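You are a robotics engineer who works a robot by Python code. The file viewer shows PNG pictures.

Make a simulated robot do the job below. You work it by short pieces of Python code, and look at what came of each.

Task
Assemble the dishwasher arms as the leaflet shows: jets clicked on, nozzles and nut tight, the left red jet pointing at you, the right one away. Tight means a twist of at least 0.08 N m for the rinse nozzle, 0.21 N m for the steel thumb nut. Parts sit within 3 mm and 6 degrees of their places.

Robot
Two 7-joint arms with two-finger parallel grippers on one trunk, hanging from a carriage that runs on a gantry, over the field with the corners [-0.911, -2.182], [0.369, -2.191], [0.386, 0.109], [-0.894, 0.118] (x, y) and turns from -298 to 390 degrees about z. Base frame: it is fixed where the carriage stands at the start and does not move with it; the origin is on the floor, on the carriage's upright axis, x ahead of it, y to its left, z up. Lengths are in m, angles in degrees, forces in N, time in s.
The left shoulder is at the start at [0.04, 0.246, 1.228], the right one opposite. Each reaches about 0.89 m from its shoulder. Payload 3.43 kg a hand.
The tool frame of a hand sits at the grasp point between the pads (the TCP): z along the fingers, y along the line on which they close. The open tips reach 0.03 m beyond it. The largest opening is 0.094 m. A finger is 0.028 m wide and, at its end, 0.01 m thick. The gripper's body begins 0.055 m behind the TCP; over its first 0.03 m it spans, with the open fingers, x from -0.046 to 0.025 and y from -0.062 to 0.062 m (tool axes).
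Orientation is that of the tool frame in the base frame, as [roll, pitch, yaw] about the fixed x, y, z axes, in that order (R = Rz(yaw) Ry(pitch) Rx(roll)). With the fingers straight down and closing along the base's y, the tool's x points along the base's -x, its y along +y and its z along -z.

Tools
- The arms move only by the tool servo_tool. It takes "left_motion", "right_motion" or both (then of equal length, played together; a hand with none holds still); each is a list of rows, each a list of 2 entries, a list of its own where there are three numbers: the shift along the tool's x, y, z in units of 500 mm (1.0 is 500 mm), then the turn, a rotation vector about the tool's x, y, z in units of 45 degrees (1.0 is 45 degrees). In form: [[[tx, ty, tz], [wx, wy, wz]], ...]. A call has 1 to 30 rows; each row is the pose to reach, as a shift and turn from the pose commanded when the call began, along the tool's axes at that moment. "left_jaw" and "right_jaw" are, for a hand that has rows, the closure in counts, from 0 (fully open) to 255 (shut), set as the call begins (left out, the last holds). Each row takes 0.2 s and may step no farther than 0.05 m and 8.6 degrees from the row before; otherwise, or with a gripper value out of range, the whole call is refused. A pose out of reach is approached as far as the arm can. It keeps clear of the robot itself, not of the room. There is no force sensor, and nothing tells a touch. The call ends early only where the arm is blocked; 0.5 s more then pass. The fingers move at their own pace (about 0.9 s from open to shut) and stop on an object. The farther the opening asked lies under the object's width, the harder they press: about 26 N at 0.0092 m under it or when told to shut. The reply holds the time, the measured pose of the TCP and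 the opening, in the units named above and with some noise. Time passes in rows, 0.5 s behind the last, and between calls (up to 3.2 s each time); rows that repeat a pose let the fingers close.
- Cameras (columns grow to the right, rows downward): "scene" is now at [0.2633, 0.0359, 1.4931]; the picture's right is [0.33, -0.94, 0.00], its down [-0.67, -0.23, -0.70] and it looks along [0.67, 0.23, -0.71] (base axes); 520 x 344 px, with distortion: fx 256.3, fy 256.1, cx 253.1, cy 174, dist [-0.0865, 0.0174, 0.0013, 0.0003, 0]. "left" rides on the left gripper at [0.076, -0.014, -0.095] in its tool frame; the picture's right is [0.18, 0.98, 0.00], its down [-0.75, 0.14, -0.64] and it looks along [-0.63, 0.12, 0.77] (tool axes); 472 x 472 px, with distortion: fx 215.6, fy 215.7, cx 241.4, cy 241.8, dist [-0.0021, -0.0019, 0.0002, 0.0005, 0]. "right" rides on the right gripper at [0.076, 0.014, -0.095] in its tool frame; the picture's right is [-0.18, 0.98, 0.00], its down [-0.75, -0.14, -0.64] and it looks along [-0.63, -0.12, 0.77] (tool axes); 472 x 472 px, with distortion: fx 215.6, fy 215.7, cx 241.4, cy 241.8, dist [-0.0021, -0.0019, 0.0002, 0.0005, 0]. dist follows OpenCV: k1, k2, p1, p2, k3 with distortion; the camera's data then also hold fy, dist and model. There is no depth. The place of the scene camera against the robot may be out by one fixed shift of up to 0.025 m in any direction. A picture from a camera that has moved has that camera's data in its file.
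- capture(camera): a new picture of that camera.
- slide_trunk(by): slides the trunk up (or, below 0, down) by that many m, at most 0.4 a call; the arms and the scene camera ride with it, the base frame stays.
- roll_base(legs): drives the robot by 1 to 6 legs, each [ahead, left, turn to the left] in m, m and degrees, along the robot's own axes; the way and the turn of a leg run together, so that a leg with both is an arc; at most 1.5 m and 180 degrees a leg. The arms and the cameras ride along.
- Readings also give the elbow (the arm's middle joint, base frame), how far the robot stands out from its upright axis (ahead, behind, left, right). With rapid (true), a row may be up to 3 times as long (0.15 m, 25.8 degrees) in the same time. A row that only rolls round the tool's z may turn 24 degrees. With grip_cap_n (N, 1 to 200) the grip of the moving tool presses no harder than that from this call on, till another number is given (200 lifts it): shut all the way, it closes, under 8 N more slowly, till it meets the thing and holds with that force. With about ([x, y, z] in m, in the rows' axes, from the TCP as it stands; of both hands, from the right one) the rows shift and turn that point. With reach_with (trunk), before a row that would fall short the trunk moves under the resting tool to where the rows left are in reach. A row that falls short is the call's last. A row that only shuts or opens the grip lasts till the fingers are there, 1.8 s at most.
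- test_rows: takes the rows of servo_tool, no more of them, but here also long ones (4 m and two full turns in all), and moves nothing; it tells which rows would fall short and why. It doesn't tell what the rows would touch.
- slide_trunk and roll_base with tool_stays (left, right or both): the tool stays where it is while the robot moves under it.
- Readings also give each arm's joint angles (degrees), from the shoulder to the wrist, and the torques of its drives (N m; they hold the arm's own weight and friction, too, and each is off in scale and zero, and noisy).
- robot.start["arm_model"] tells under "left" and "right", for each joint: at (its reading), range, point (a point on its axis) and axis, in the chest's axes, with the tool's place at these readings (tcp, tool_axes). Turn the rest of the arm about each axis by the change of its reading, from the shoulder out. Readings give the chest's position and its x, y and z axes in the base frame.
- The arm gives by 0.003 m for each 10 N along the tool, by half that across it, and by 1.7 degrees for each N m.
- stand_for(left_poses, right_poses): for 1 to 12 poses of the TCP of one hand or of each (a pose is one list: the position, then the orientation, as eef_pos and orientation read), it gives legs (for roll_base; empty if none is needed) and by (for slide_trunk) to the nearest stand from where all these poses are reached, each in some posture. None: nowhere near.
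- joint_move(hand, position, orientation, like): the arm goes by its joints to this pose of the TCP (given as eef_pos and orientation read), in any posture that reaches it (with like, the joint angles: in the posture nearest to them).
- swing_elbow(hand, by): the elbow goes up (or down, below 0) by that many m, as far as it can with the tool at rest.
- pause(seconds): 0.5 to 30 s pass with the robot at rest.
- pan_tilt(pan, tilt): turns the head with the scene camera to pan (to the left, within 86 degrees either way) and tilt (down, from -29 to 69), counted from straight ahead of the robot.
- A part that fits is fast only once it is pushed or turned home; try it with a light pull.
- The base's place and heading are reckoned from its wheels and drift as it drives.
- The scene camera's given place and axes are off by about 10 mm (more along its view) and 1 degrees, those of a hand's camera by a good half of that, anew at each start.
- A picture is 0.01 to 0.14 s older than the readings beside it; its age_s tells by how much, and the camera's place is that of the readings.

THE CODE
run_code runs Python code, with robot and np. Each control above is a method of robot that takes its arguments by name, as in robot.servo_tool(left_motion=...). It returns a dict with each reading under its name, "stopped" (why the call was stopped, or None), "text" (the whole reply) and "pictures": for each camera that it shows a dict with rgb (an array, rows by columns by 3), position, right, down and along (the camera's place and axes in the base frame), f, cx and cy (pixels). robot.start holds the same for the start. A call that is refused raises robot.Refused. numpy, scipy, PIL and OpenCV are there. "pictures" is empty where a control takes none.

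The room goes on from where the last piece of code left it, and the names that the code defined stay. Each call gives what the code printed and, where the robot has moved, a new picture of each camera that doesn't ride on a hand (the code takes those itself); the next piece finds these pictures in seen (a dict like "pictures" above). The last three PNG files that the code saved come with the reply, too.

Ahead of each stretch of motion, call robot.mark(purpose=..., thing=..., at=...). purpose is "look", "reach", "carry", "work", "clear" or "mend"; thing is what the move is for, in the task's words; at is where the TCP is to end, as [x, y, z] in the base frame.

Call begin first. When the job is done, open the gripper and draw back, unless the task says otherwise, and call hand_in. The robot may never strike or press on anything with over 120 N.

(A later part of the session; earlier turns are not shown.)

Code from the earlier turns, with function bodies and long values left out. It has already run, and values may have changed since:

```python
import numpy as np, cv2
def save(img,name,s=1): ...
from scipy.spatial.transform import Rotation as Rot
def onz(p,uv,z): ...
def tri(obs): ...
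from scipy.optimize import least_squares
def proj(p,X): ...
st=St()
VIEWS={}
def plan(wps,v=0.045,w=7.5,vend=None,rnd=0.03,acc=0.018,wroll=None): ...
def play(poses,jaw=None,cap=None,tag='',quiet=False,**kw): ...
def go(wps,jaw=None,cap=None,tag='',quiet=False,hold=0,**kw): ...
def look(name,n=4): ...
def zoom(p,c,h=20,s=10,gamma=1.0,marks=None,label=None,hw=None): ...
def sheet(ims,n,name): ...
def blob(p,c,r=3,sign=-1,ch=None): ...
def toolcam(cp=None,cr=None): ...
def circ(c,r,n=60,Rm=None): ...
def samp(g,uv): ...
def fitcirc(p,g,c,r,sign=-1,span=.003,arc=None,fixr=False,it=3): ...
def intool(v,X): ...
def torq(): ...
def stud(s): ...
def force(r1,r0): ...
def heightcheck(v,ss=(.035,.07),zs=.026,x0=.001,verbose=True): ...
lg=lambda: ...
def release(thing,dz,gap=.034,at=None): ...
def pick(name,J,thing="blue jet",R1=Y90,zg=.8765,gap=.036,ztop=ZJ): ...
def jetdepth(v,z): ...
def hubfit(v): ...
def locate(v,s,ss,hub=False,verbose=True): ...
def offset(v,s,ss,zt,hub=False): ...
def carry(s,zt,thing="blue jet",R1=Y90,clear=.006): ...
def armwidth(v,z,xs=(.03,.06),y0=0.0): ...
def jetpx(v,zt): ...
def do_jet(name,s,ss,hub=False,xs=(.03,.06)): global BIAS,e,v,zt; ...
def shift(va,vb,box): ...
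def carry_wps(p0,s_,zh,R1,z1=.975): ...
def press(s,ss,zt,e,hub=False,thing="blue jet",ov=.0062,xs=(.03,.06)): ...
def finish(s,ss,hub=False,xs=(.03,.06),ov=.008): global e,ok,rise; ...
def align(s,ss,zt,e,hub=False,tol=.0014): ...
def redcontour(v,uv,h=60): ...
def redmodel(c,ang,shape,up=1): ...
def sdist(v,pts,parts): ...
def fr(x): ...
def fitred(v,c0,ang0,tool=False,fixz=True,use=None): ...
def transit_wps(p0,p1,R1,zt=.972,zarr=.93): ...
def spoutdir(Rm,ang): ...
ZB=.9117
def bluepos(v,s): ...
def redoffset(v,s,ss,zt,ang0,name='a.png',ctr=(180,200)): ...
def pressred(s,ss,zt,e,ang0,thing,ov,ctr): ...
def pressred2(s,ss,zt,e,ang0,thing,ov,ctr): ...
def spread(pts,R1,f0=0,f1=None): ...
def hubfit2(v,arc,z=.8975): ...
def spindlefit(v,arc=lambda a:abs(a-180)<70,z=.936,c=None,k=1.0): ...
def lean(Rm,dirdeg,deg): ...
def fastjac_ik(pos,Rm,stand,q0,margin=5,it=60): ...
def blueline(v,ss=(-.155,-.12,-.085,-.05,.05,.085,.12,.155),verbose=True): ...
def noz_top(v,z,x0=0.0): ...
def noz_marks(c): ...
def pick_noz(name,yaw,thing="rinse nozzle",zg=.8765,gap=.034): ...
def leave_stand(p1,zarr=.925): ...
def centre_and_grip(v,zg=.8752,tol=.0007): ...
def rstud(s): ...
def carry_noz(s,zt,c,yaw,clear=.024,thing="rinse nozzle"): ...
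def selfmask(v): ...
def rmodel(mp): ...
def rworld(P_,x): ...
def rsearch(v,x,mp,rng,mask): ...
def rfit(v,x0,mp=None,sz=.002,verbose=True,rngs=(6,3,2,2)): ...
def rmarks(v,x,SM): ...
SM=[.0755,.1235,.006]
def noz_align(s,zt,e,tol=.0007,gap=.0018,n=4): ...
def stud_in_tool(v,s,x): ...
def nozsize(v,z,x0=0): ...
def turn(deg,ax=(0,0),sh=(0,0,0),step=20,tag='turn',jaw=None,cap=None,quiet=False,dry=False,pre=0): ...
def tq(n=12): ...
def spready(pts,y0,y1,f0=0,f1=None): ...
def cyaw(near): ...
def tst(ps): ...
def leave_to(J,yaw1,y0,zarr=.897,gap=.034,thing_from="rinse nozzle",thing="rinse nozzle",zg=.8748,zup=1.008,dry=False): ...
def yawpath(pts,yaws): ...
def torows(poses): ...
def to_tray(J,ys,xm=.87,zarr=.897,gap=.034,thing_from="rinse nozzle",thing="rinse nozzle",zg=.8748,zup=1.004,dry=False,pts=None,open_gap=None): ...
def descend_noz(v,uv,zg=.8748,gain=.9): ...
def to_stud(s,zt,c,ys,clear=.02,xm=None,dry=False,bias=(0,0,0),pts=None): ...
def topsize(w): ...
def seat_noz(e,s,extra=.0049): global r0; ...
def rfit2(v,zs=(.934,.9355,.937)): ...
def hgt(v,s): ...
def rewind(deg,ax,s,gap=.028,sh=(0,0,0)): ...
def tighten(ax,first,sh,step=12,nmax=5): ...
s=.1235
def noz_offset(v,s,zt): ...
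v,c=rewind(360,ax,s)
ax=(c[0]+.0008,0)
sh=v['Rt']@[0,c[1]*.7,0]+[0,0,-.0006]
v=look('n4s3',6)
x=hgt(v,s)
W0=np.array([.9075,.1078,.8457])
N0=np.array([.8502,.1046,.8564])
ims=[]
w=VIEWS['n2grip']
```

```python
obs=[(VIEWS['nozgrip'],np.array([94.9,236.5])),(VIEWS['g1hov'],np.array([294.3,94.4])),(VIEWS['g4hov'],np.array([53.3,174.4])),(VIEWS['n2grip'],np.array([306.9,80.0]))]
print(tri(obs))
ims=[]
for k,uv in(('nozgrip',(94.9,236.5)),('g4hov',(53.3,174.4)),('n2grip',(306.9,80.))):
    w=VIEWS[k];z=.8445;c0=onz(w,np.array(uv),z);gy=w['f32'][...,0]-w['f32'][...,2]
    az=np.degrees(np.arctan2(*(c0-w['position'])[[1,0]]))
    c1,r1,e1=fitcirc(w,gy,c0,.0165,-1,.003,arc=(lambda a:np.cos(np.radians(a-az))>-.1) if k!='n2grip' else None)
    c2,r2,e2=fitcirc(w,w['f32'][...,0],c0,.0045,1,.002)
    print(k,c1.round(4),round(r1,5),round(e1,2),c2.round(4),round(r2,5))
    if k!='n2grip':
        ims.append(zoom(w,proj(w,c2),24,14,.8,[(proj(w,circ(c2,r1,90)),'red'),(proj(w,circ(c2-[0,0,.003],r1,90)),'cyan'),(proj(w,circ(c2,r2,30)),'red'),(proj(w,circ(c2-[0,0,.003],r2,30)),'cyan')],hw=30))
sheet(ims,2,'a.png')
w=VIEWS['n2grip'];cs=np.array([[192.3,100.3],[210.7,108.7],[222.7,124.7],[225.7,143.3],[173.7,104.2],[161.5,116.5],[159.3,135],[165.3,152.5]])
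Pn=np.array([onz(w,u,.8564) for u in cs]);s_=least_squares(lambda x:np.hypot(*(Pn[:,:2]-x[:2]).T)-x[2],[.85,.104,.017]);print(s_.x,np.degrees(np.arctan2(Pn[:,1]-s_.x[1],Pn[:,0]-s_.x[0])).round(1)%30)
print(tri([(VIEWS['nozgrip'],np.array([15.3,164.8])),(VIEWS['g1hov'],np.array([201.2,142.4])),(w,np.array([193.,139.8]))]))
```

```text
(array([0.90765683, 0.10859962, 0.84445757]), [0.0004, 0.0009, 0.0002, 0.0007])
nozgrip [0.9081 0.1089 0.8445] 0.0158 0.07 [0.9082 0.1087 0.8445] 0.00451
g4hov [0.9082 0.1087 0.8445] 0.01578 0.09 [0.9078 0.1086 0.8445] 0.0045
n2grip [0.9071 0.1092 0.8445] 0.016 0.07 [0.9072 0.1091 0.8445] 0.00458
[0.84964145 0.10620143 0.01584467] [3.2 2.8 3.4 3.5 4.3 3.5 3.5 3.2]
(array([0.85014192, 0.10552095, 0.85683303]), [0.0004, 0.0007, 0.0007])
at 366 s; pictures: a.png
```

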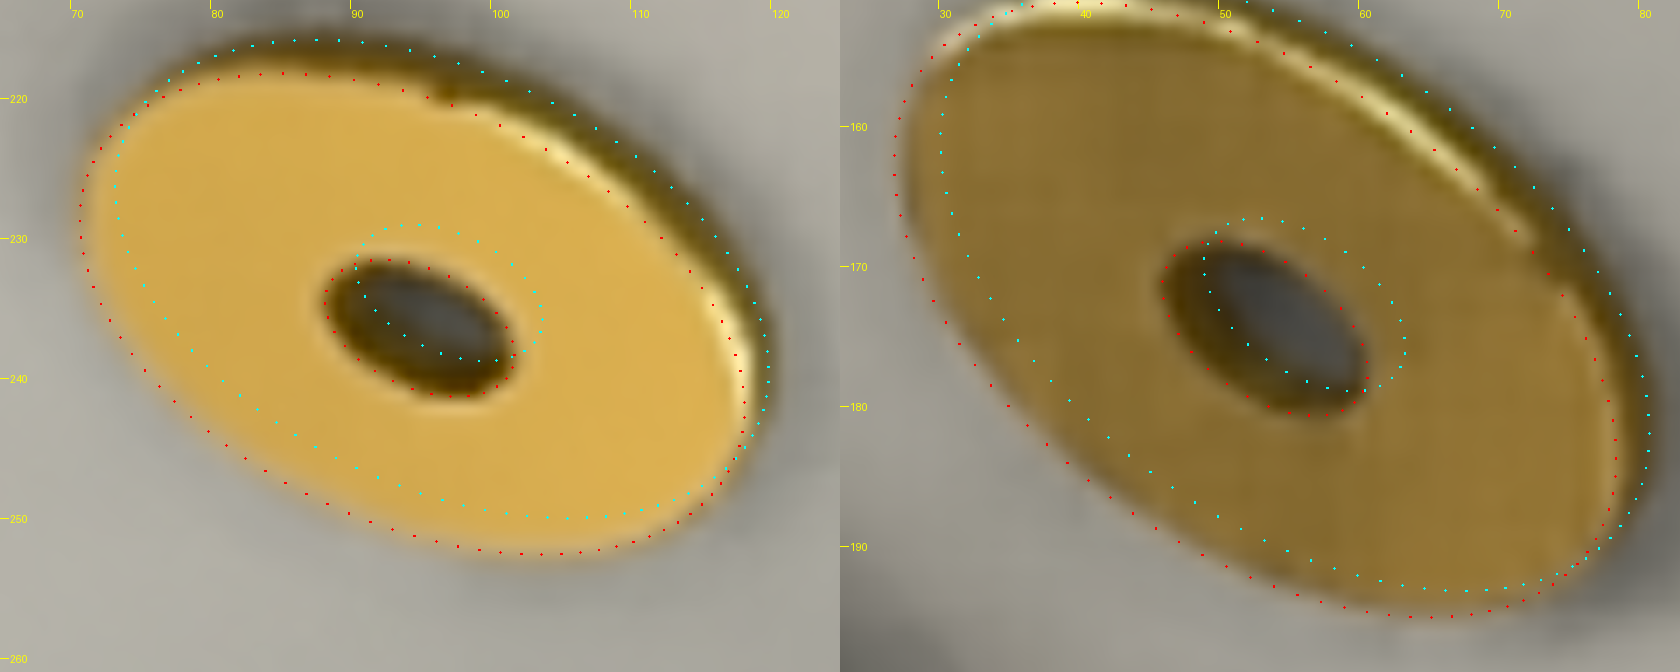

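```python
for k,(tag,P_,R_,r_) in enumerate(st.log[:14]):print(k,tag,P_.round(4),r_['left_eef_pos'],r_['left_finger_gap'],r_['left_joint torques'])
WP=np.array([.9077,.1087,.8445]);NP=np.array([.8499,.1057,.8568])
p0=st.P.copy();J=WP+[-.004,.002,0];print(cyaw(-290))
pts=[[p0[0],p0[1],1.003],[1.02,.55,1.0],[.98,.36,.96],[J[0]+.002,J[1]+.006,.917],[J[0],J[1],.895]]
for ys in([-280,-245,-200,-160],[-280,-245,-190,-130],[-280,-250,-220,-190]):to_tray(J,ys,pts=pts,dry=True,zg=.869)
```

```text
0 leaflet [0.99 0.82 1.12] [0.993, 0.8174, 1.1186] 0.0939 [3.49, 27.35, 6.35, -4.32, 1.15, -0.11, -0.11]
1 over stand [0.89 0.63 1.08] [0.8921, 0.6293, 1.0803] 0.0939 [4.23, 20.82, 6.81, -6.08, -0.01, 0.01, -0.11]
2 over green [0.767 0.226 0.985] [0.7667, 0.2243, 0.9834] 0.0939 [10.41, 6.13, 5.09, -3.19, 0.14, -0.18, -0.12]
3 green pre [0.7575 0.2337 0.893 ] [0.7585, 0.234, 0.8932] 0.0541 [11.36, 5.33, 5.03, -0.6, 0.12, -0.07, -0.12]
4 green down [0.7573 0.2346 0.8696] [0.7586, 0.2335, 0.8702] 0.0541 [11.92, 4.74, 4.68, -0.17, 0.08, -0.13, -0.1]
5 grip [0.7573 0.2346 0.8696] [0.7584, 0.235, 0.8698] 0.0373 [11.11, 5.12, 5.31, -0.4, 0.08, -0.06, -0.08]
6 carry green [0.9172 0.6353 1.012 ] [0.9187, 0.6363, 1.0147] 0.0373 [6.7, 23.12, 6.5, -5.1, 0.11, -0.15, -0.08]
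7 green on stud [0.9161 0.633  0.9746] [0.918, 0.6351, 0.9763] 0.0373 [5.58, 22.03, 7.05, -4.83, 0.17, -0.16, -0.05]
8 green thread [0.915  0.6329 0.955 ] [0.9159, 0.6342, 0.9554] 0.0373 [6.62, 22.6, 6.43, -4.59, 0.1, -0.16, -0.06]
9 green down [0.915  0.6329 0.905 ] [0.9165, 0.6331, 0.9067] 0.0375 [6.86, 22.01, 6.23, -4.16, 0.12, -0.11, -0.07]
10 grip [0.915  0.6329 0.905 ] [0.9166, 0.6331, 0.9067] 0.0618 [6.41, 22.48, 6.34, -4.47, -0.01, -0.1, -0.1]
11 up [0.915  0.6329 1.005 ] [0.9152, 0.6342, 1.0076] 0.0618 [5.75, 22.44, 6.98, -5.45, 0.12, -0.03, -0.12]
12 over long [1.136  0.3815 0.965 ] [1.1372, 0.3799, 0.9644] 0.0745 [12.39, 15.11, 3.57, -7.04, 0.02, -0.21, -0.02]
13 long down [1.1358 0.3796 0.8747] [1.1365, 0.3797, 0.8748] 0.0745 [12.66, 10.57, 3.06, -6.74, 0.13, -0.22, -0.1]
-291.0
20 rows: every row is in reach
23 rows: every row is in reach
19 rows: every row is in reach
at 366 s; pictures: scene
```

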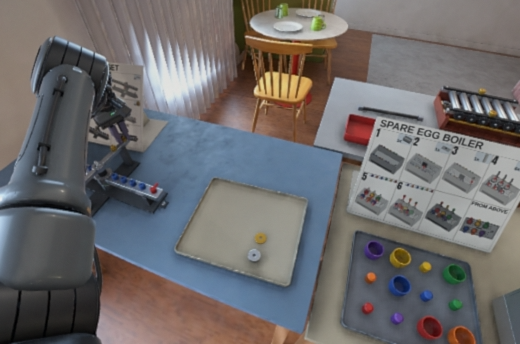

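```python
to_tray(J,[-285,-245,-200,-160],pts=pts,zg=.8718,gap=.043,open_gap=.032,thing="brass washer")
v=look('w_hov',8)
def washer_fit(v,c0,arc=None,ret=False):
    """centre of the washer's top face from its 32 mm outline and 9 mm hole, height included"""
    gy=v['f32'][...,0]-v['f32'][...,2];c0=np.array(c0,float)
    c2,r2,e2=fitcirc(v,v['f32'][...,0],c0,.0045,1,.003)
    az=np.degrees(np.arctan2(*(c2-v['position'])[[1,0]]))
    c1,r1,e1=fitcirc(v,gy,c2,.016,-1,.002,arc=arc or (lambda a:np.cos(np.radians(a-az))>-.25))
    print('  hole',c2.round(4),round(r2*1e3,2),round(e2,2),'rim',c1.round(4),round(r1*1e3,2),round(e1,2))
    return c1,r1,c2,r2
sheet([zoom(v,(240,200),80,4,.8,[(proj(v,circ(WP,.016)),'red')],hw=170)],1,'a.png')
```

```text
20 rows: every row is in reach
to tray t 371.1 p [0.9085 0.1066 0.8938] ytr [-159.7   -0.1   -0.1] gap 0.0432 dev mm [ 4.8 -4.1 -1.2] deg [ 0.1 -0.1  0.3] q [-43.4, 134.2, 7.6, 121.7, -37.8, 6.2, 25.9] tq [11.58, 8.76, 4.44, -2.79, 0.13, -0.07, -0.12] zc 1.2296
at 371 s; pictures: scene, a.png
```

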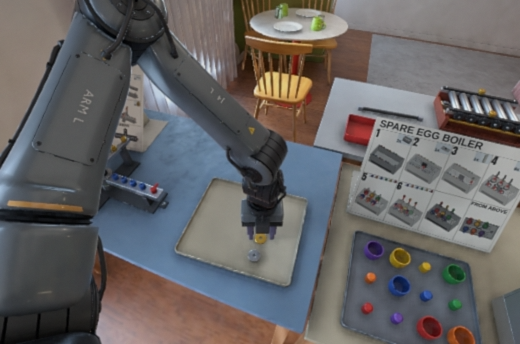

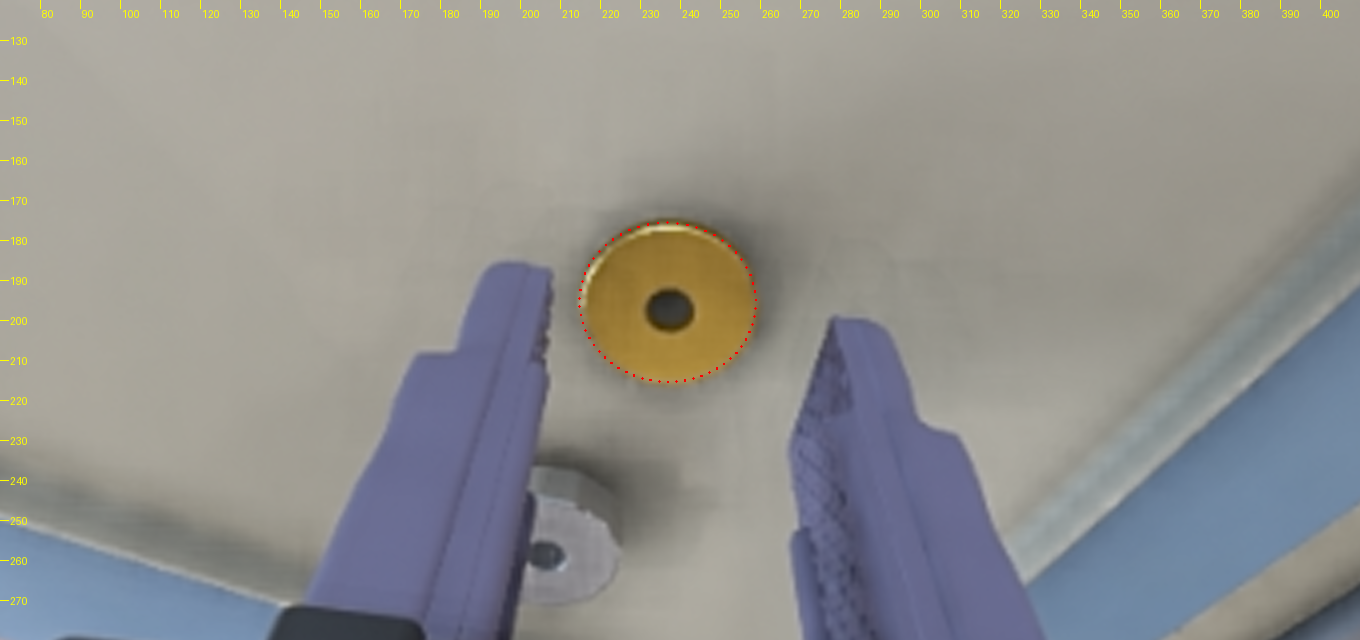

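```python
c1,r1,c2,r2=washer_fit(v,WP);e=c2-v['tcp']
r0=lg();tgt=np.r_[st.P[:2]+e[:2]*.9,.8708]
robot.mark(purpose="reach",thing="brass washer",at=[float(c2[0]),float(c2[1]),.8717])
go([(tgt+[0,0,.011],st.R),(tgt,st.R)],tag='down',v=.011,acc=.007,vend=.002,rnd=.006)
print(force(lg(),r0))
v=look('w_at',8);c1,r1,c2,r2=washer_fit(v,np.r_[c2[:2],.8445],arc=lambda a:np.abs(np.cos(np.radians(a+160)))>.35);print(intool(v,c2))
sheet([zoom(v,(240,205),45,7,.8,[(proj(v,circ(c2,.016)),'red')],hw=90)],1,'a.png')
```

```text
hole [0.9073 0.1081 0.8445] 4.44 0.06 rim [0.9075 0.1083 0.8445] 15.84 0.1
down t 372.1 p [0.9055 0.1111 0.874 ] ytr [-159.8   -0.    -0. ] gap 0.0429 dev mm [ 2.9 -1.   3.2] deg [0.  0.  0.2] q [-47.4, 133.9, 8.1, 120.5, -36.0, 3.9, 25.4] tq [9.08, 8.39, 3.89, -2.8, 0.2, -0.49, -0.04] zc 1.2298 
[ 1.6 -0.5 -7.6]
  hole [0.9056 0.1096 0.8445] 4.5 0.06 rim [0.9062 0.11   0.8445] 16.26 0.22
[-0.0004116   0.00139677  0.0295    ]
at 372 s; pictures: scene, a.png
```

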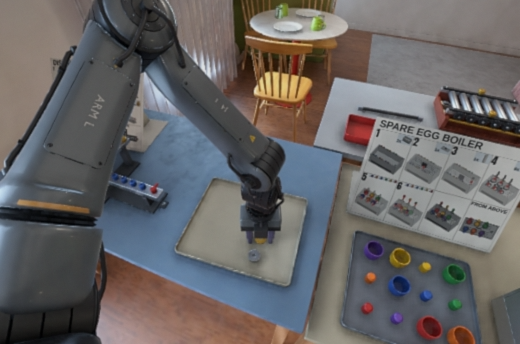

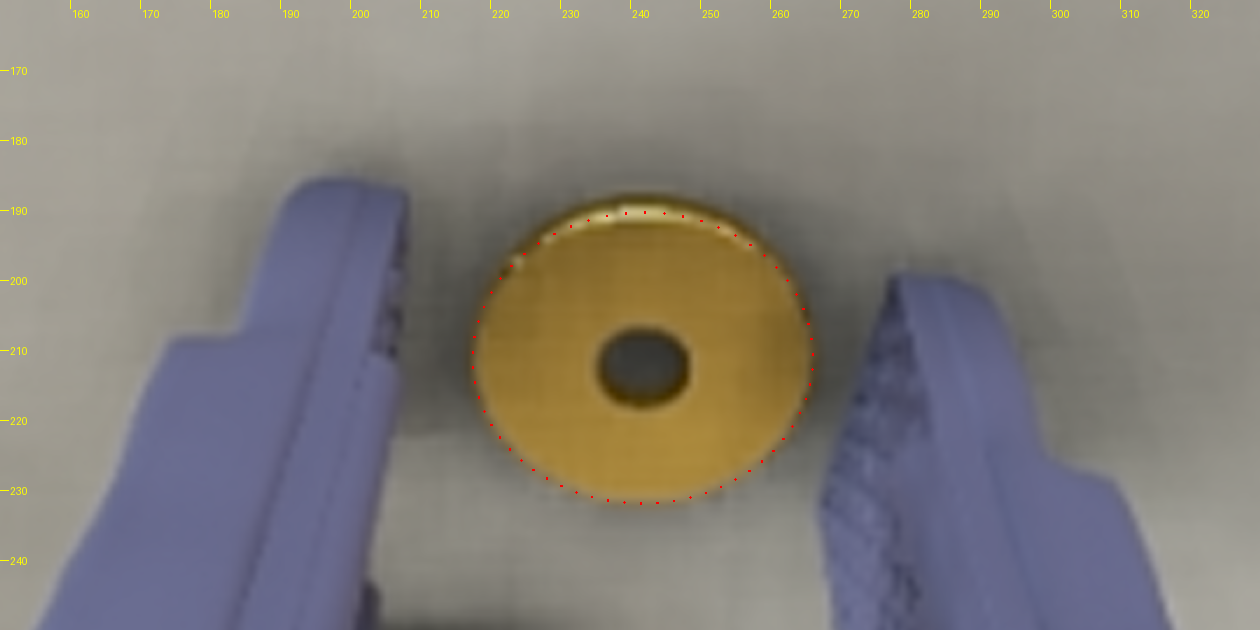

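```python
p=st.P+[0,0,.0027]
play([(p,st.R)]*2,jaw=255,cap=18,tag='grip');print(force(lg(),r0))
v=look('w_grip',8);c1,r1,c2,r2=washer_fit(v,np.r_[c2[:2],.8445],arc=lambda a:np.abs(np.cos(np.radians(a+160)))>.5);print(intool(v,c2))
sheet([zoom(v,(240,205),45,7,.8,None,hw=90)],1,'a.png')
```

```text
grip t 373.5 p [0.9066 0.1102 0.8742] ytr [-159.9    0.1   -0.1] gap 0.029 dev mm [ 4.  -1.9  0.7] deg [0.1 0.1 0.1] q [-47.4, 134.0, 8.1, 120.3, -36.1, 4.3, 25.2] tq [11.1, 8.91, 4.43, -2.69, -0.05, -0.02, -0.12] zc 1.2296 
[-0.2  0.6  0.3]
  hole [0.9063 0.1099 0.8445] 4.49 0.08 rim [0.907  0.1103 0.8445] 16.4 0.37
[-0.00029324  0.00020499  0.02970024]
at 373 s; pictures: scene, a.png
```

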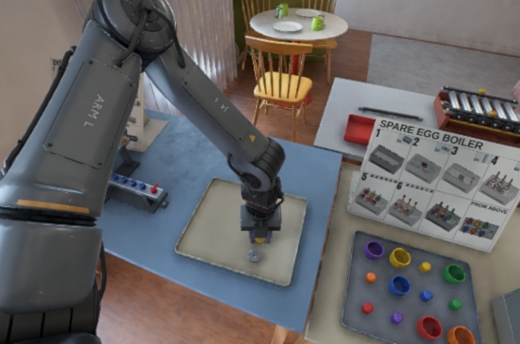

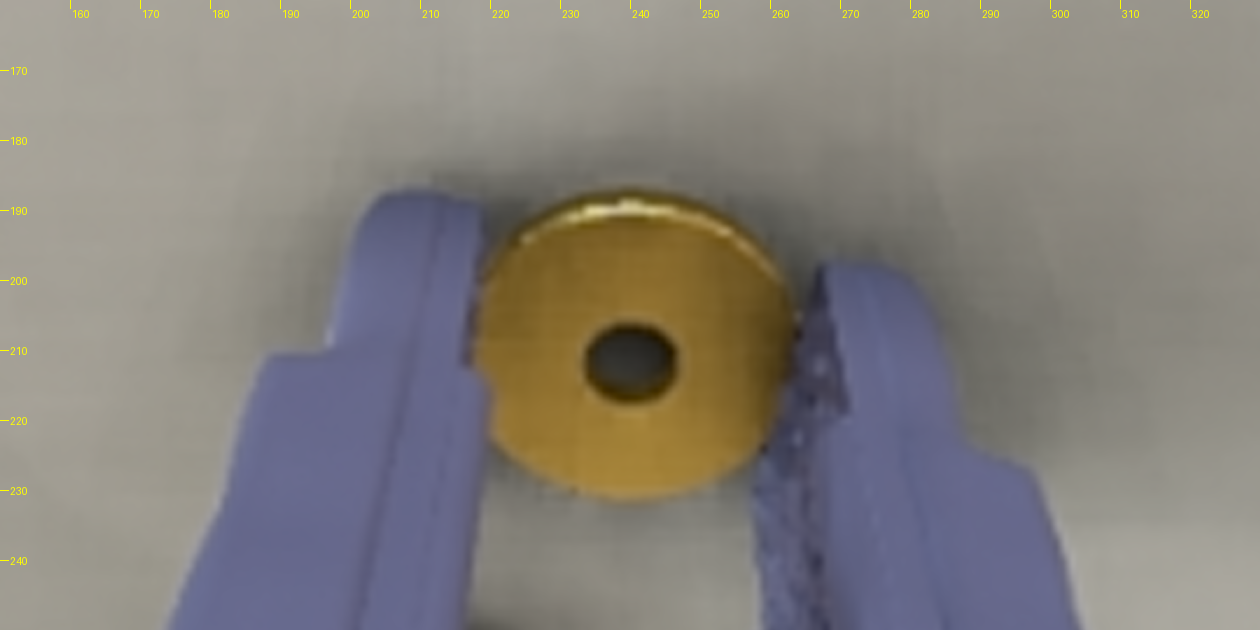

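```python
wc=intool(v,c2);p0=st.P.copy();H=np.array([.9152,.6362])
zh=.956+.015+.033
pts=[[p0[0],p0[1]+.003,.915],[.91,.36,.985],[H[0],H[1]-.07,zh+.010],[H[0],H[1]-.003,zh+.007],[H[0],H[1]+.001,zh]]
ps=plan(yawpath(pts,[-158,-110,-70,-60,-60]),rnd=.02,acc=.016,vend=.004,w=8.3)
assert tst(ps+[(np.r_[H,.968],ps[-1][1])])
robot.mark(purpose="carry",thing="brass washer",at=[float(H[0]),float(H[1]),.969])
play(ps,tag='hover')
v=look('w_hover',8);x=rfit2(v)
sheet([zoom(v,(240,200),80,4,.8,rmarks(v,x,SM),hw=170)],1,'a.png')
```

```text
17 rows: every row is in reach
hover t 377.3 p [0.9164 0.6352 1.0062] ytr [-59.8  -0.   -0.2] gap 0.0288 dev mm [ 1.2 -2.   2.2] deg [-0.1  0.2  0.2] q [23.4, 130.3, -84.0, 86.0, -37.5, 39.7, 48.7] tq [-4.27, 21.79, 4.15, -7.62, 0.05, 0.03, -0.11] zc 1.2274 
  rinse arm [ 0.9148  0.6339  0.9381 -1.4022] score 49 res 0.13
at 377 s; pictures: scene, a.png
```

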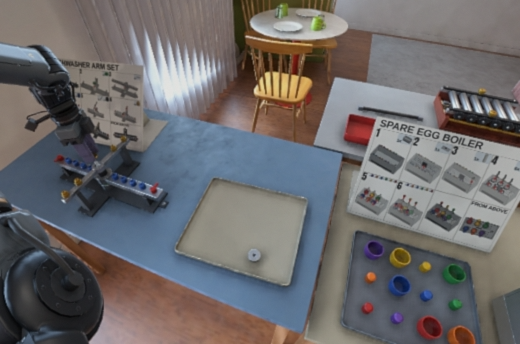

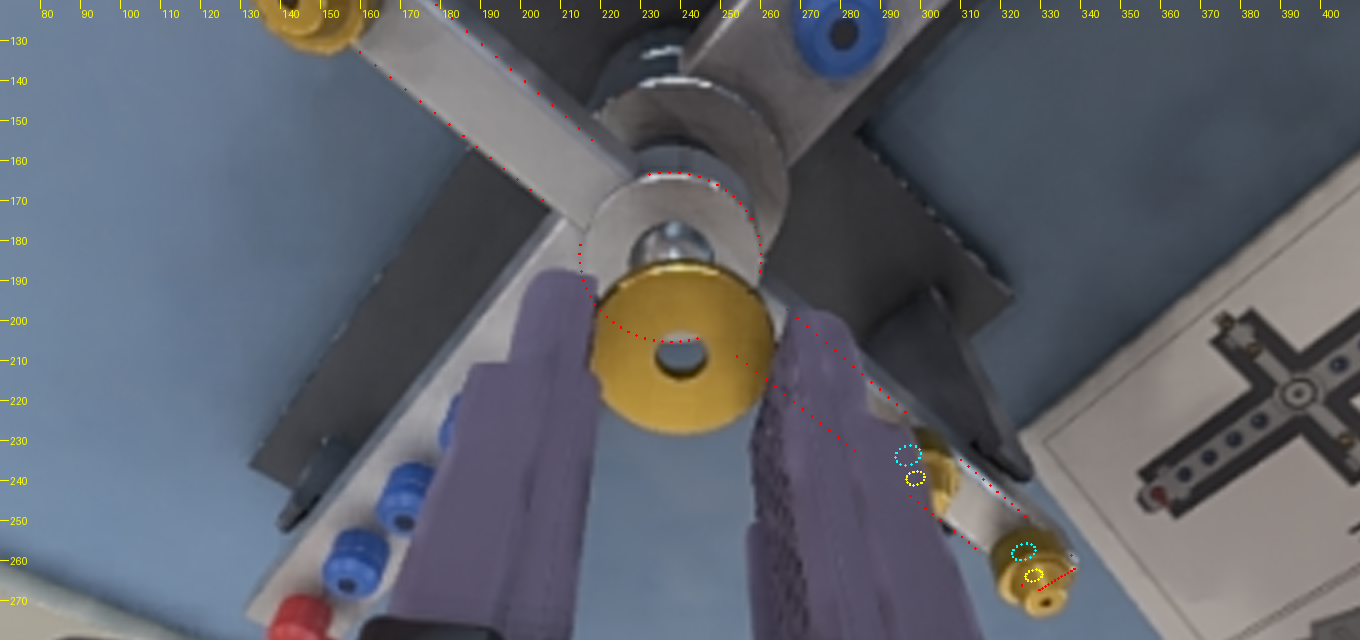

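```python
T2=toolcam()
def w_pose(w,x0=None):
    T=T2|{'f32':w['f32']};gy=w['f32'][...,0]-w['f32'][...,2]
    c0=onz(T,x0,.0297);out=[]
    # edge points in pixels: rim (far half and near half) and hole
    for r,sg,g_,span,arc in((.016,-1,gy,.003,lambda a:np.abs(np.cos(np.radians(a)))>.25),(.0045,1,gy,.002,lambda a:a>=0)):
        a=np.radians(np.arange(0,360,5.));a=a[arc(np.degrees(a))];u=np.c_[np.cos(a),np.sin(a),0*a];t=np.linspace(-span,span,61)
        X=c0+u[:,None,:]*(r+t)[None,:,None];pr=samp(g_,proj(T,X));d=np.clip(sg*np.gradient(pr,axis=1),0,None);wt=np.clip(d-.5*d.max(1)[:,None],0,None);te=(wt*t).sum(1)/wt.sum(1)
        out.append((np.degrees(a),proj(T,c0+u*(r+te)[:,None])))
    return out
for k,u0 in(('w_grip',(240.1,211.7)),('w_hover',(240.2,208.5))):
    o=w_pose(VIEWS[k],np.array(u0));a,E=o[0];print(k,'rim v min/max',E[:,1].min().round(2),E[:,1].max().round(2),'len',(E[:,1].max()-E[:,1].min()).round(2),'u',E[:,0].min().round(2),E[:,0].max().round(2));a,E=o[1];print('  hole',E.min(0).round(2),E.max(0).round(2))
for x_,z_,ti in((-.0003,.0297,0),(.002,.0297,0),(-.0003,.0327,0),(.001,.031,0),(.002,.0297,5),(.002,.0297,-5)):
    Rm=Rot.from_euler('y',ti,degrees=True).as_matrix();c_=np.array([x_,.0002,z_]);E=np.vstack([proj(T2,circ(c_,.0158,180,Rm)),proj(T2,circ(c_+Rm@[0,0,.003],.0158,180,Rm))]);print(x_,z_,ti,E.min(0).round(2),E.max(0).round(2),proj(T2,c_).round(2))
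sheet([zoom(VIEWS['w_grip'],(240,207),30,11,.7),zoom(v,(240,207),30,11,.7)],2,'a.png')
```

```text
w_grip rim v min/max 187.32 231.26 len 43.95 u 218.41 263.8
  hole [233.57 206.23] [246.57 217.38]
w_hover rim v min/max 185.32 228.21 len 42.88 u 217.67 263.42
  hole [233.8 203.1] [246.65 214.32]
-0.0003 0.0297 0 [216.08 187.82] [264.1  231.17] [240.1  212.07]
0.002 0.0297 0 [216.45 184.41] [264.97 228.59] [240.72 209.1 ]
-0.0003 0.0327 0 [216.46 185.68] [263.71 228.64] [240.1  209.66]
0.001 0.031 0 [216.46 184.98] [264.42 228.62] [240.45 209.35]
0.002 0.0297 5 [216.47 185.09] [265.01 227.38] [240.72 209.1 ]
0.002 0.0297 -5 [216.44 183.94] [264.92 229.69] [240.72 209.1 ]
at 377 s; pictures: a.png
```

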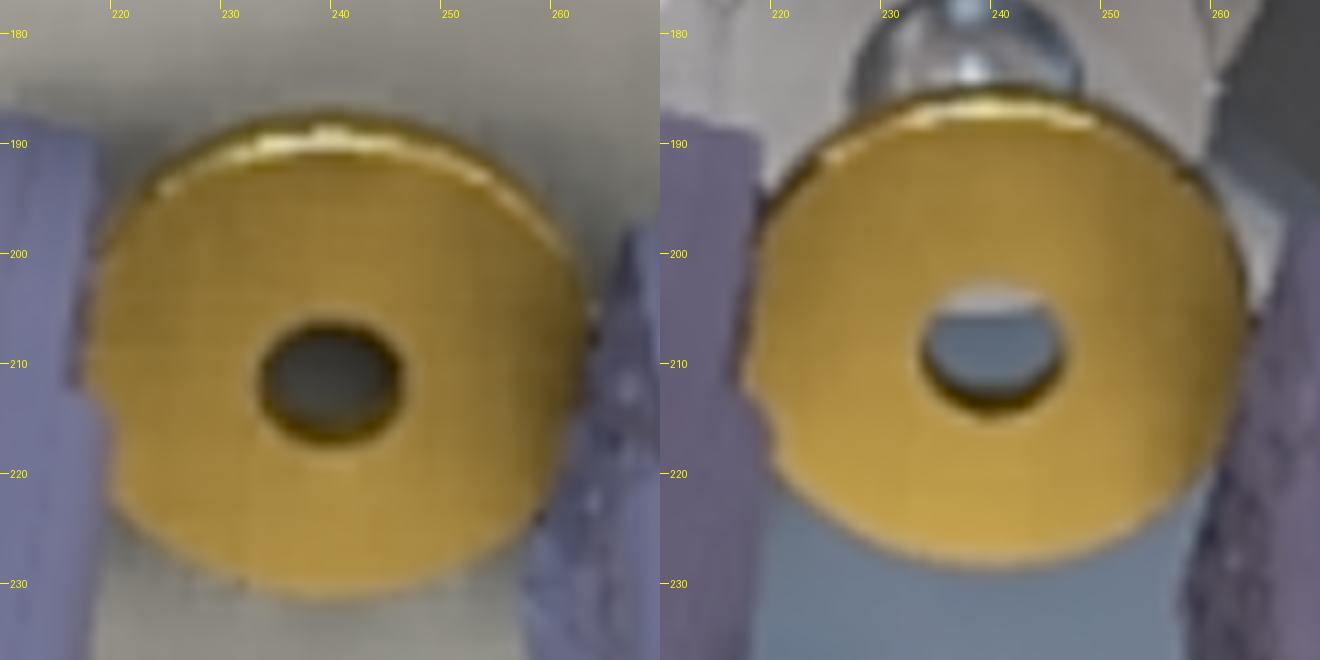

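```python
from scipy.ndimage import map_coordinates
def redge(w,vs):
    gy=w['f32'][...,0]/(w['f32'].sum(2)+10)-w['f32'][...,2]/(w['f32'].sum(2)+10);out=[]
    for vv in vs:
        uu=np.arange(254,270,.05);pr=map_coordinates(gy,[uu*0+vv,uu],order=3);hi,lo=pr[:30].mean(),pr[-40:].mean();out.append(uu[np.argmax(pr<(hi+lo)/2)])
    return np.array(out)
vs=np.arange(198,224,2)
A_=redge(VIEWS['w_grip'],vs);B_=redge(v,vs);print(vs);print(A_.round(2));print(B_.round(2));print((B_-A_).round(2))
for z_ in(.027,.0297,.031,.0327):
    L=proj(T2,np.c_[np.linspace(-.012,.014,50),np.full(50,.0147),np.full(50,z_)]);print(z_,np.interp(vs,L[::-1,1],L[::-1,0]).round(2))
sheet([zoom(VIEWS['w_grip'],(262,210),16,20,.6),zoom(v,(262,210),16,20,.6)],2,'a.png')
```

```text
[198 200 202 204 206 208 210 212 214 216 218 220 222]
[261.55 262.8  263.4  263.9  263.8  263.9  263.15 263.   262.55 261.3  261.15 260.7  259.9 ]
[261.9  262.65 263.25 263.4  263.95 263.4  262.75 262.45 262.1  261.6  260.9  259.   257.25]
[ 0.35 -0.15 -0.15 -0.5   0.15 -0.5  -0.4  -0.55 -0.45  0.3  -0.25 -1.7  -2.65]
0.027 [267.36 266.92 266.33 265.75 265.17 264.59 264.   263.42 262.84 262.26 261.67 261.09 260.51]
0.0297 [266.47 265.89 265.32 264.74 264.17 263.59 263.02 262.44 261.86 261.29 260.71 260.14 259.56]
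0.031 [265.99 265.42 264.85 264.27 263.7  263.13 262.56 261.98 261.41 260.84 260.27 259.69 259.12]
0.0327 [265.38 264.81 264.24 263.68 263.11 262.54 261.97 261.4  260.83 260.26 259.7  259.13 258.56]
at 377 s; pictures: a.png
```

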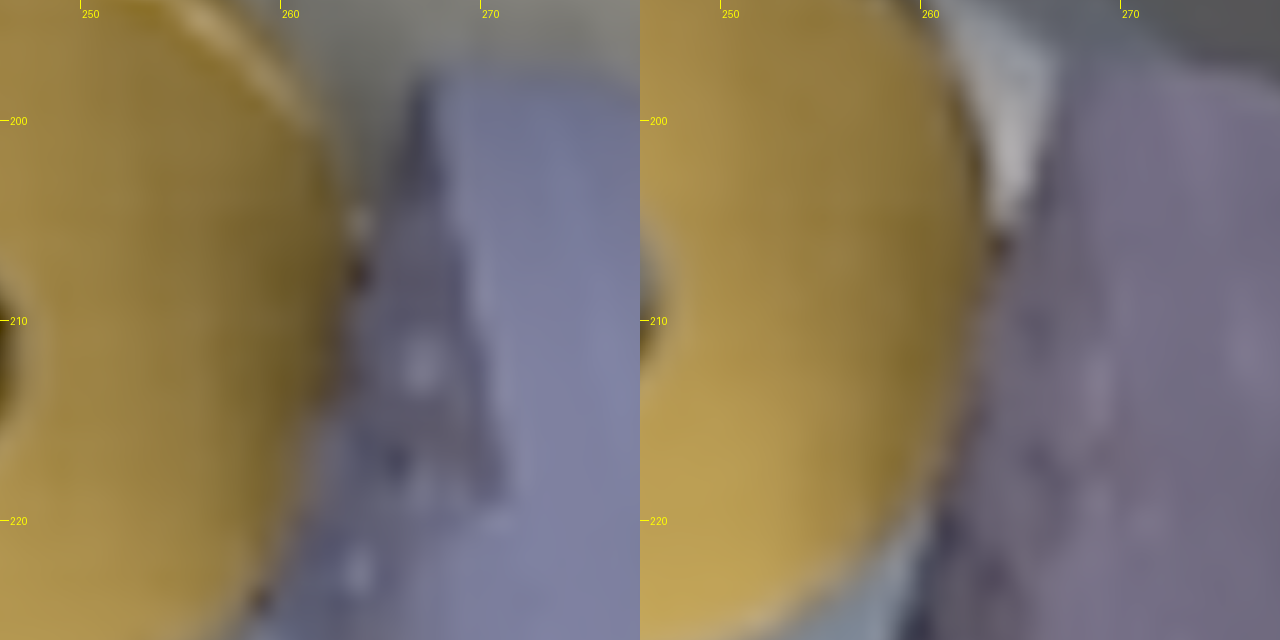

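```python
def armfit_noz(v,x0):
    x=np.array(x0,float);U=[];Sx=[];m=selfmask(v)
    for s_ in(-.1235,-.0755,.0755,.1235):
        u=proj(v,rworld(np.array([[s_,0,.0166]]),x)[0])
        if 8<u[0]<464 and 8<u[1]<464 and not m[int(u[1]),int(u[0])]:
            r_=max(2.2,.0022*215/((rworld(np.array([[s_,0,.0166]]),x)[0]-v['position'])@v['along']))
            u=blob(v,blob(v,u,r_*1.5,-1,0),r_,-1,0);U.append(u);Sx.append(s_)
    U=np.array(U);Pm=np.array([[s_,0,.0166] for s_ in Sx])
    so=least_squares(lambda y:(proj(v,rworld(Pm,y))-U).ravel(),x,x_scale=[1e-3,1e-3,1e-3,.3]);print('  nozzles',Sx,so.x.round(4),so.fun.round(2));return so.x
print(selfmask(v)[270,331],selfmask(v)[300,240],selfmask(v)[50,50])
try:xn=armfit_noz(v,x)
except Exception as ex:print(ex)
save(v['rgb'],'b.png',2)
sheet([zoom(v,(238,180),22,14,.8,[(proj(v,circ(x[:3],.008,40)),'red'),(proj(v,circ(x[:3]+[0,0,.001],.004,24)),'cyan')],hw=30)],1,'a.png')
```

```text
True True True
matmul: Input operand 1 has a mismatch in its core dimension 0, with gufunc signature (n?,k),(k,m?)->(n?,m?) (size 3 is different from 0)
at 377 s; pictures: b.png, a.png
```

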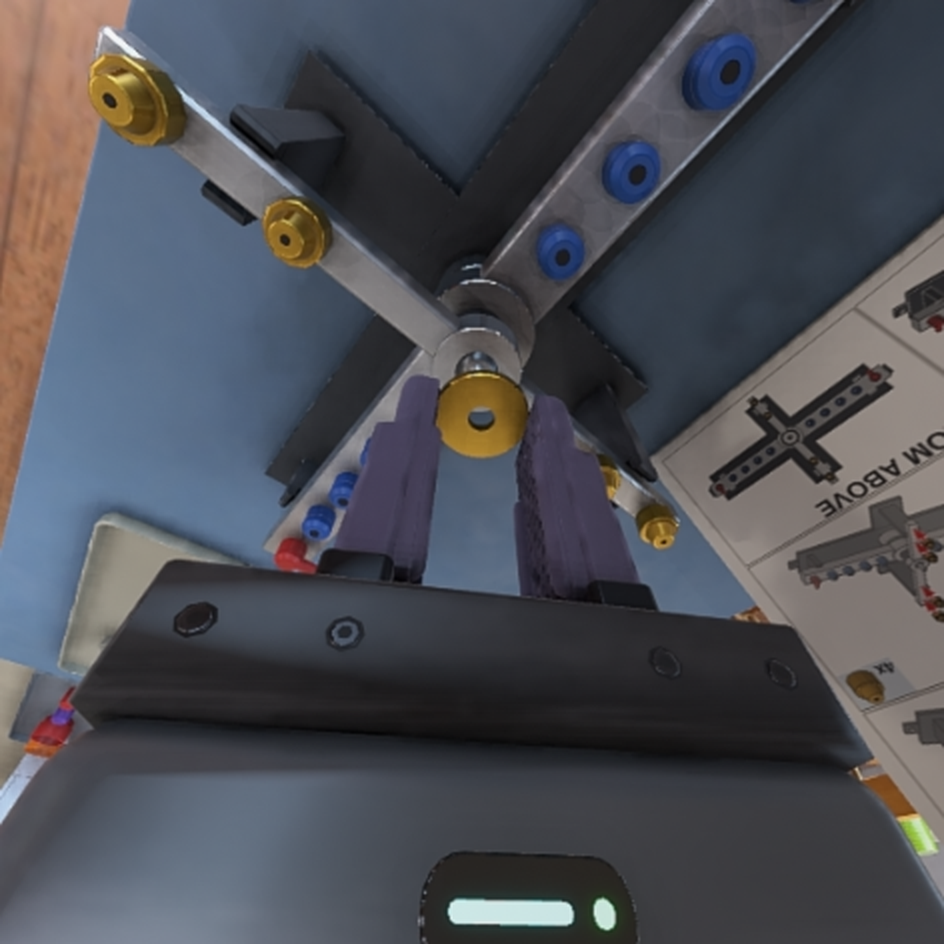

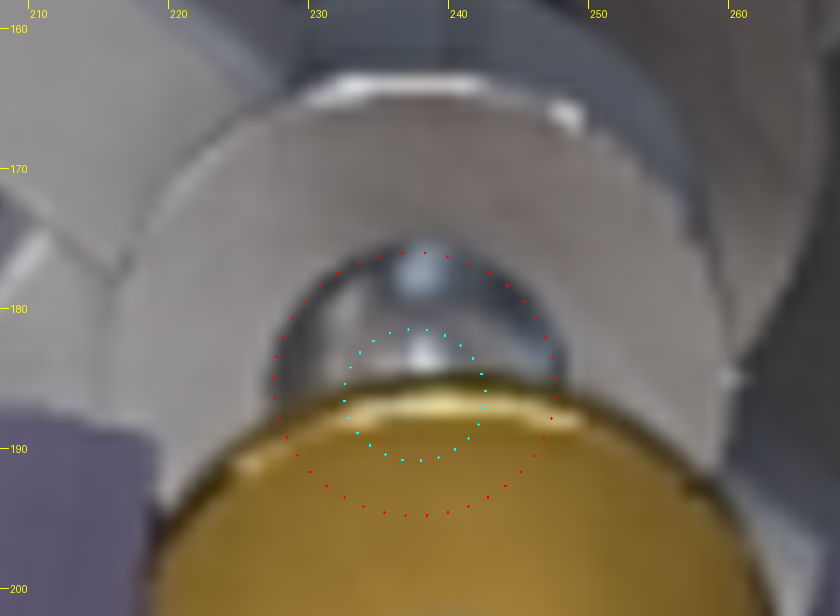

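```python
ks=['sh8','n3low','n3s2','n4seat3','n1s3c','n1t120']
TIP=np.array([.9158,.6360,.956])
sheet([zoom(VIEWS[k],proj(VIEWS[k],TIP),16,14,1.3,label=k) for k in ks],3,'a.png')
```

```text
at 377 s; pictures: a.png
```

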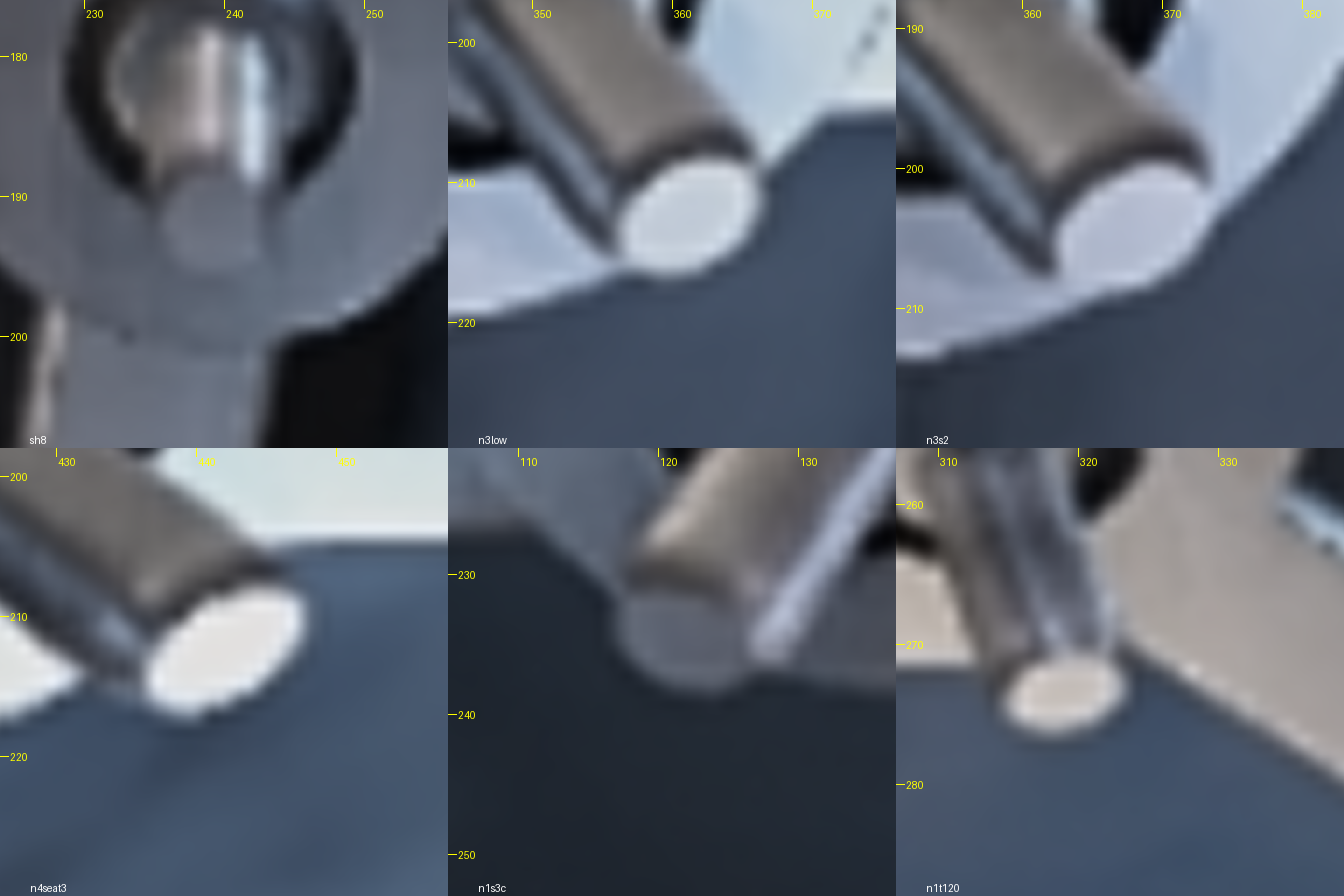

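```python
SS=[-.155,-.12,-.085,-.05,.05,.085,.12,.155]
LB0=np.array([np.r_[stud(q)[:2],ZB] for q in SS])
def blueobs(w):
    m=selfmask(w);o=[]
    for j,q in enumerate(SS):
        if (LB0[j]-w['position'])@w['along']<.03:continue
        uv=proj(w,LB0[j])
        if not(12<uv[0]<460 and 12<uv[1]<300) or not m[int(uv[1]),int(uv[0])]:continue
        try:c,rr,er=bluepos(w,q)
        except Exception:continue
        if .0026<rr<.0034 and er<.2:o.append((j,proj(w,c)))
    return o
tips={'sh8':(239.1,191.8),'n3low':(361.1,212.4),'n3s2':(367.7,204.0),'n4seat3':(442.1,212.4),'n1s3c':(122.3,234.7),'n1t120':(319.0,273.4)}
BO={k:blueobs(VIEWS[k]) for k in list(tips)+['w_hover','sp5']};print({k:[j for j,_ in o] for k,o in BO.items()})
def tov(w,X,d): # landmark frame -> this view's reading frame
    return (np.atleast_2d(X)-TIP)@Rot.from_rotvec(np.radians(d[3:])).as_matrix().T+TIP+d[:3]*1e-3
kk=list(BO);sig=np.array([3,3,3,.35,.35,1.2])
def res(z):
    L=LB0+z[:24].reshape(8,3)*1e-3;T=TIP+z[24:27]*1e-3;D=z[27:].reshape(-1,6);r=[z[:24]/.35,(D/sig).ravel()]
    for k,d in zip(kk,D):
        w=VIEWS[k]
        for j,u in BO[k]:r.append((proj(w,tov(w,L[j],d))[0]-u)/.2)
        if k in tips:r.append((proj(w,tov(w,T,d))[0]-tips[k])/.25)
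    return np.concatenate(r)
so=least_squares(res,np.zeros(27+6*len(kk)),loss='soft_l1');z=so.x;LB=LB0+z[:24].reshape(8,3)*1e-3;TP=TIP+z[24:27]*1e-3;print(TP,LB.mean(0),np.abs(so.fun).max().round(1),np.sqrt(np.mean(so.fun**2)).round(2));print(z[27:].reshape(-1,6).round(2))
def tip_now(w):
    o=blueobs(w);s_=least_squares(lambda d:np.concatenate([d/sig]+[(proj(w,tov(w,LB[j],d))[0]-u)/.2 for j,u in o]),np.zeros(6),loss='soft_l1')
    T=tov(w,TP,s_.x)[0];J_=s_.jac;C=np.linalg.inv(J_.T@J_);print('  jets',[j for j,_ in o],'tip',T.round(4),'in tool',intool(w,T).round(4),'sd mm',np.sqrt(np.diag(C))[:3].round(2),'res',np.abs(s_.fun[6:]).max().round(1));return T
T=tip_now(v);print(intool(v,x[:3]+[0,0,.02]).round(4))
for z_ in(.0297,.0305,.031):print(onz(T2,np.array([240.22,208.7]),z_).round(4))
```

```text
{'sh8': [], 'n3low': [5], 'n3s2': [], 'n4seat3': [], 'n1s3c': [], 'n1t120': [], 'w_hover': [], 'sp5': []}
[0.91573469 0.63434565 0.95497328] [0.91629814 0.63430526 0.9117063 ] 0.7 0.15
[[ 0.18  1.09  0.17  0.   -0.    0.  ]
 [-0.19  0.67  1.68  0.11  0.01  0.28]
 [-0.08  1.61  1.15 -0.    0.   -0.  ]
 [ 0.15  1.12  0.59  0.   -0.    0.  ]
 [-0.68  0.57 -0.09  0.    0.   -0.  ]
 [-0.5  -1.96  0.47 -0.    0.   -0.  ]
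 [ 0.   -0.    0.   -0.   -0.   -0.  ]
 [ 0.   -0.    0.    0.   -0.    0.  ]]
Traceback (most recent call last):
  File "code178", line 29, in <module>
    T=tip_now(v);print(intool(v,x[:3]+[0,0,.02]).round(4))
  File "code178", line 28, in tip_now
    T=tov(w,TP,s_.x)[0];J_=s_.jac;C=np.linalg.inv(J_.T@J_);print('  jets',[j for j,_ in o],'tip',T.round(4),'in tool',intool(w,T).round(4),'sd mm',np.sqrt(np.diag(C))[:3].round(2),'res',np.abs(s_.fun[6:]).max().round(1));return T
                                                                                                                                                                                          ~~~~~~~~~~~~~~~~~~~~~~^^
ValueError: zero-size array to reduction operation maximum which has no identity
at 377 s; pictures: none, as the robot has not moved
```

```python
for k in('w_hover','sh8','n3low'):
    w=VIEWS[k];m=selfmask(w)
    for j,q in enumerate(SS):
        uv=proj(w,LB0[j])
        if not(12<uv[0]<460 and 12<uv[1]<300):continue
        try:c,rr,er=bluepos(w,q);print(k,q,uv.round(),m[int(uv[1]),int(uv[0])],round(rr,4),round(er,2))
        except Exception as ex:print(k,q,uv.round(),ex)
```

```text
w_hover -0.155 [158. 265.] True 0.0044 0.64
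w_hover -0.12 [172. 249.] True 0.0029 0.25
w_hover -0.085 [188. 231.] True 0.0021 0.63
w_hover -0.05 [207. 210.] True 0.0023 0.64
w_hover 0.05 [281. 126.] False 0.0029 0.08
w_hover 0.085 [319.  85.] False 0.003 0.07
w_hover 0.12 [365.  33.] False 0.003 0.09
sh8 -0.155 [ 57. 139.] False 0.0029 0.08
sh8 -0.12 [100. 146.] False 0.0029 0.1
sh8 -0.085 [142. 153.] False 0.003 0.1
sh8 -0.05 [183. 160.] False 0.0029 0.1
sh8 0.05 [290. 179.] False 0.0029 0.11
sh8 0.085 [325. 185.] False 0.0029 0.11
sh8 0.12 [358. 191.] False 0.0029 0.12
sh8 0.155 [390. 196.] False 0.003 0.11
n3low -0.085 [373.  26.] False 0.003 0.05
n3low -0.05 [354. 104.] False 0.003 0.08
n3low 0.05 [323. 231.] False 0.003 0.11
n3low 0.085 [316. 258.] True 0.0029 0.2
n3low 0.12 [311. 280.] True 0.0035 0.7
n3low 0.155 [306. 299.] True 0.0059 0.51
at 377 s; pictures: none, as the robot has not moved
```

```python
def blueobs(w):
    o=[]
    for j,q in enumerate(SS):
        if (LB0[j]-w['position'])@w['along']<.03:continue
        uv=proj(w,LB0[j])
        if not(12<uv[0]<460 and 12<uv[1]<290):continue
        try:c,rr,er=bluepos(w,q)
        except Exception:continue
        if .0026<rr<.0034 and er<.27:o.append((j,proj(w,c)))
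    return o
def nozobs(w,x0):
    o=[]
    for s_ in(-.1235,-.0755,.0755,.1235):
        X=rworld(np.array([[s_,0,.0166]]),x0)[0];dist=(X-w['position'])@w['along']
        if dist<.03:continue
        u=proj(w,X)
        if not(10<u[0]<462 and 10<u[1]<285):continue
        r_=max(2.0,.002*215/dist);u1=blob(w,blob(w,u,r_*1.4,-1,0),r_,-1,0)
        a=np.radians(np.arange(0,360,30));ring=samp(w['f32'][...,0]-w['f32'][...,2],u1+np.c_[np.cos(a),np.sin(a)]*r_*1.5)
        if np.linalg.norm(u1-u)<4 and ring.min()>25 and samp(w['f32'][...,0],u1[None])[0]<.6*np.median(samp(w['f32'][...,0],u1+np.c_[np.cos(a),np.sin(a)]*r_*1.5)):o.append((s_,u1))
    return o
BO={k:blueobs(VIEWS[k]) for k in list(tips)+['w_hover','sp5']};print({k:[j for j,_ in o] for k,o in BO.items()})
so=least_squares(res,np.zeros(27+6*len(kk)),loss='soft_l1');z=so.x;LB=LB0+z[:24].reshape(8,3)*1e-3;TP=TIP+z[24:27]*1e-3;print(TP,LB.mean(0),np.abs(so.fun).max().round(1),np.sqrt(np.mean(so.fun**2)).round(2));print(z[27:].reshape(-1,6).round(2))
print([(s_,u.round(1)) for s_,u in nozobs(v,x)])
def tip_now(w,x0=None):
    o=blueobs(w);no=nozobs(w,RXN if x0 is None else x0)
    def f(z):
        d=z[:6];xr=np.r_[TP[:2]+z[6:8]*1e-3,TP[2]-.0195+z[8]*1e-3,z[9]]
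        return np.concatenate([d/sig,z[6:8]/.6,[z[8]/1.,(z[9]+1)/1.]]+[(proj(w,tov(w,LB[j],d))[0]-u)/.2 for j,u in o]+[(proj(w,tov(w,rworld(np.array([[s_,0,.0166]]),xr),d))[0]-u)/.3 for s_,u in no])
    s_=least_squares(f,np.zeros(10),loss='soft_l1');T=tov(w,TP,s_.x[:6])[0];C=np.linalg.inv(s_.jac.T@s_.jac)
    print('  jets',[j for j,_ in o],'noz',[a for a,_ in no],'tip',T.round(4),'in tool',intool(w,T).round(4),'sd',np.sqrt(np.diag(C))[:3].round(2),'res',np.abs(s_.fun[10:]).max().round(1),'z',s_.x.round(2));return T
RXN=np.array([.9150,.6345,.937,-1.3])
T=tip_now(v);print(intool(v,x[:3]+[0,0,.02]).round(4))
for z_ in(.0297,.0305,.031):print(onz(T2,np.array([240.22,208.7]),z_).round(4))
```

```text
{'sh8': [0, 1, 2, 3, 4, 5, 6, 7], 'n3low': [2, 3, 4, 5], 'n3s2': [3, 4, 5], 'n4seat3': [3, 4, 5], 'n1s3c': [2, 3, 4, 5], 'n1t120': [4, 5, 6], 'w_hover': [1, 4, 5, 6], 'sp5': [0, 1, 2, 3, 4, 5, 6, 7]}
[0.91572518 0.63483003 0.95396343] [0.91629942 0.6343012  0.91171261] 0.9 0.24
[[ 0.44  0.64  0.66 -0.    0.02 -0.12]
 [-1.03  1.11  1.3   0.1  -0.01 -0.14]
 [-0.34  1.49  1.69  0.05  0.26 -0.58]
 [-0.46  1.07  0.99  0.23 -0.16  0.11]
 [-0.04  0.67  0.11 -0.11 -0.09 -0.2 ]
 [-0.11 -2.68  1.14  0.04  0.03 -0.56]
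 [ 0.2  -1.08  1.54 -0.14 -0.   -0.19]
 [ 1.   -1.01  0.59  0.03 -0.01  0.  ]]
[(-0.0755, array([142.1, 119.6])), (0.1235, array([331.5, 270.6]))]
  jets [1, 4, 5, 6] noz [-0.0755, 0.1235] tip [0.9159 0.6337 0.9555] in tool [-0.001  -0.001   0.0507] sd [0.25 0.19 0.24] res 0.3 z [ 0.18 -1.12  1.58 -0.12  0.01 -0.19 -0.45 -0.39  0.26 -0.96]
[-0.0003 -0.0019  0.0481]
[ 0.0022 -0.0002  0.0297]
[ 0.0018 -0.0001  0.0305]
[ 0.0015 -0.      0.031 ]
at 377 s; pictures: none, as the robot has not moved
```

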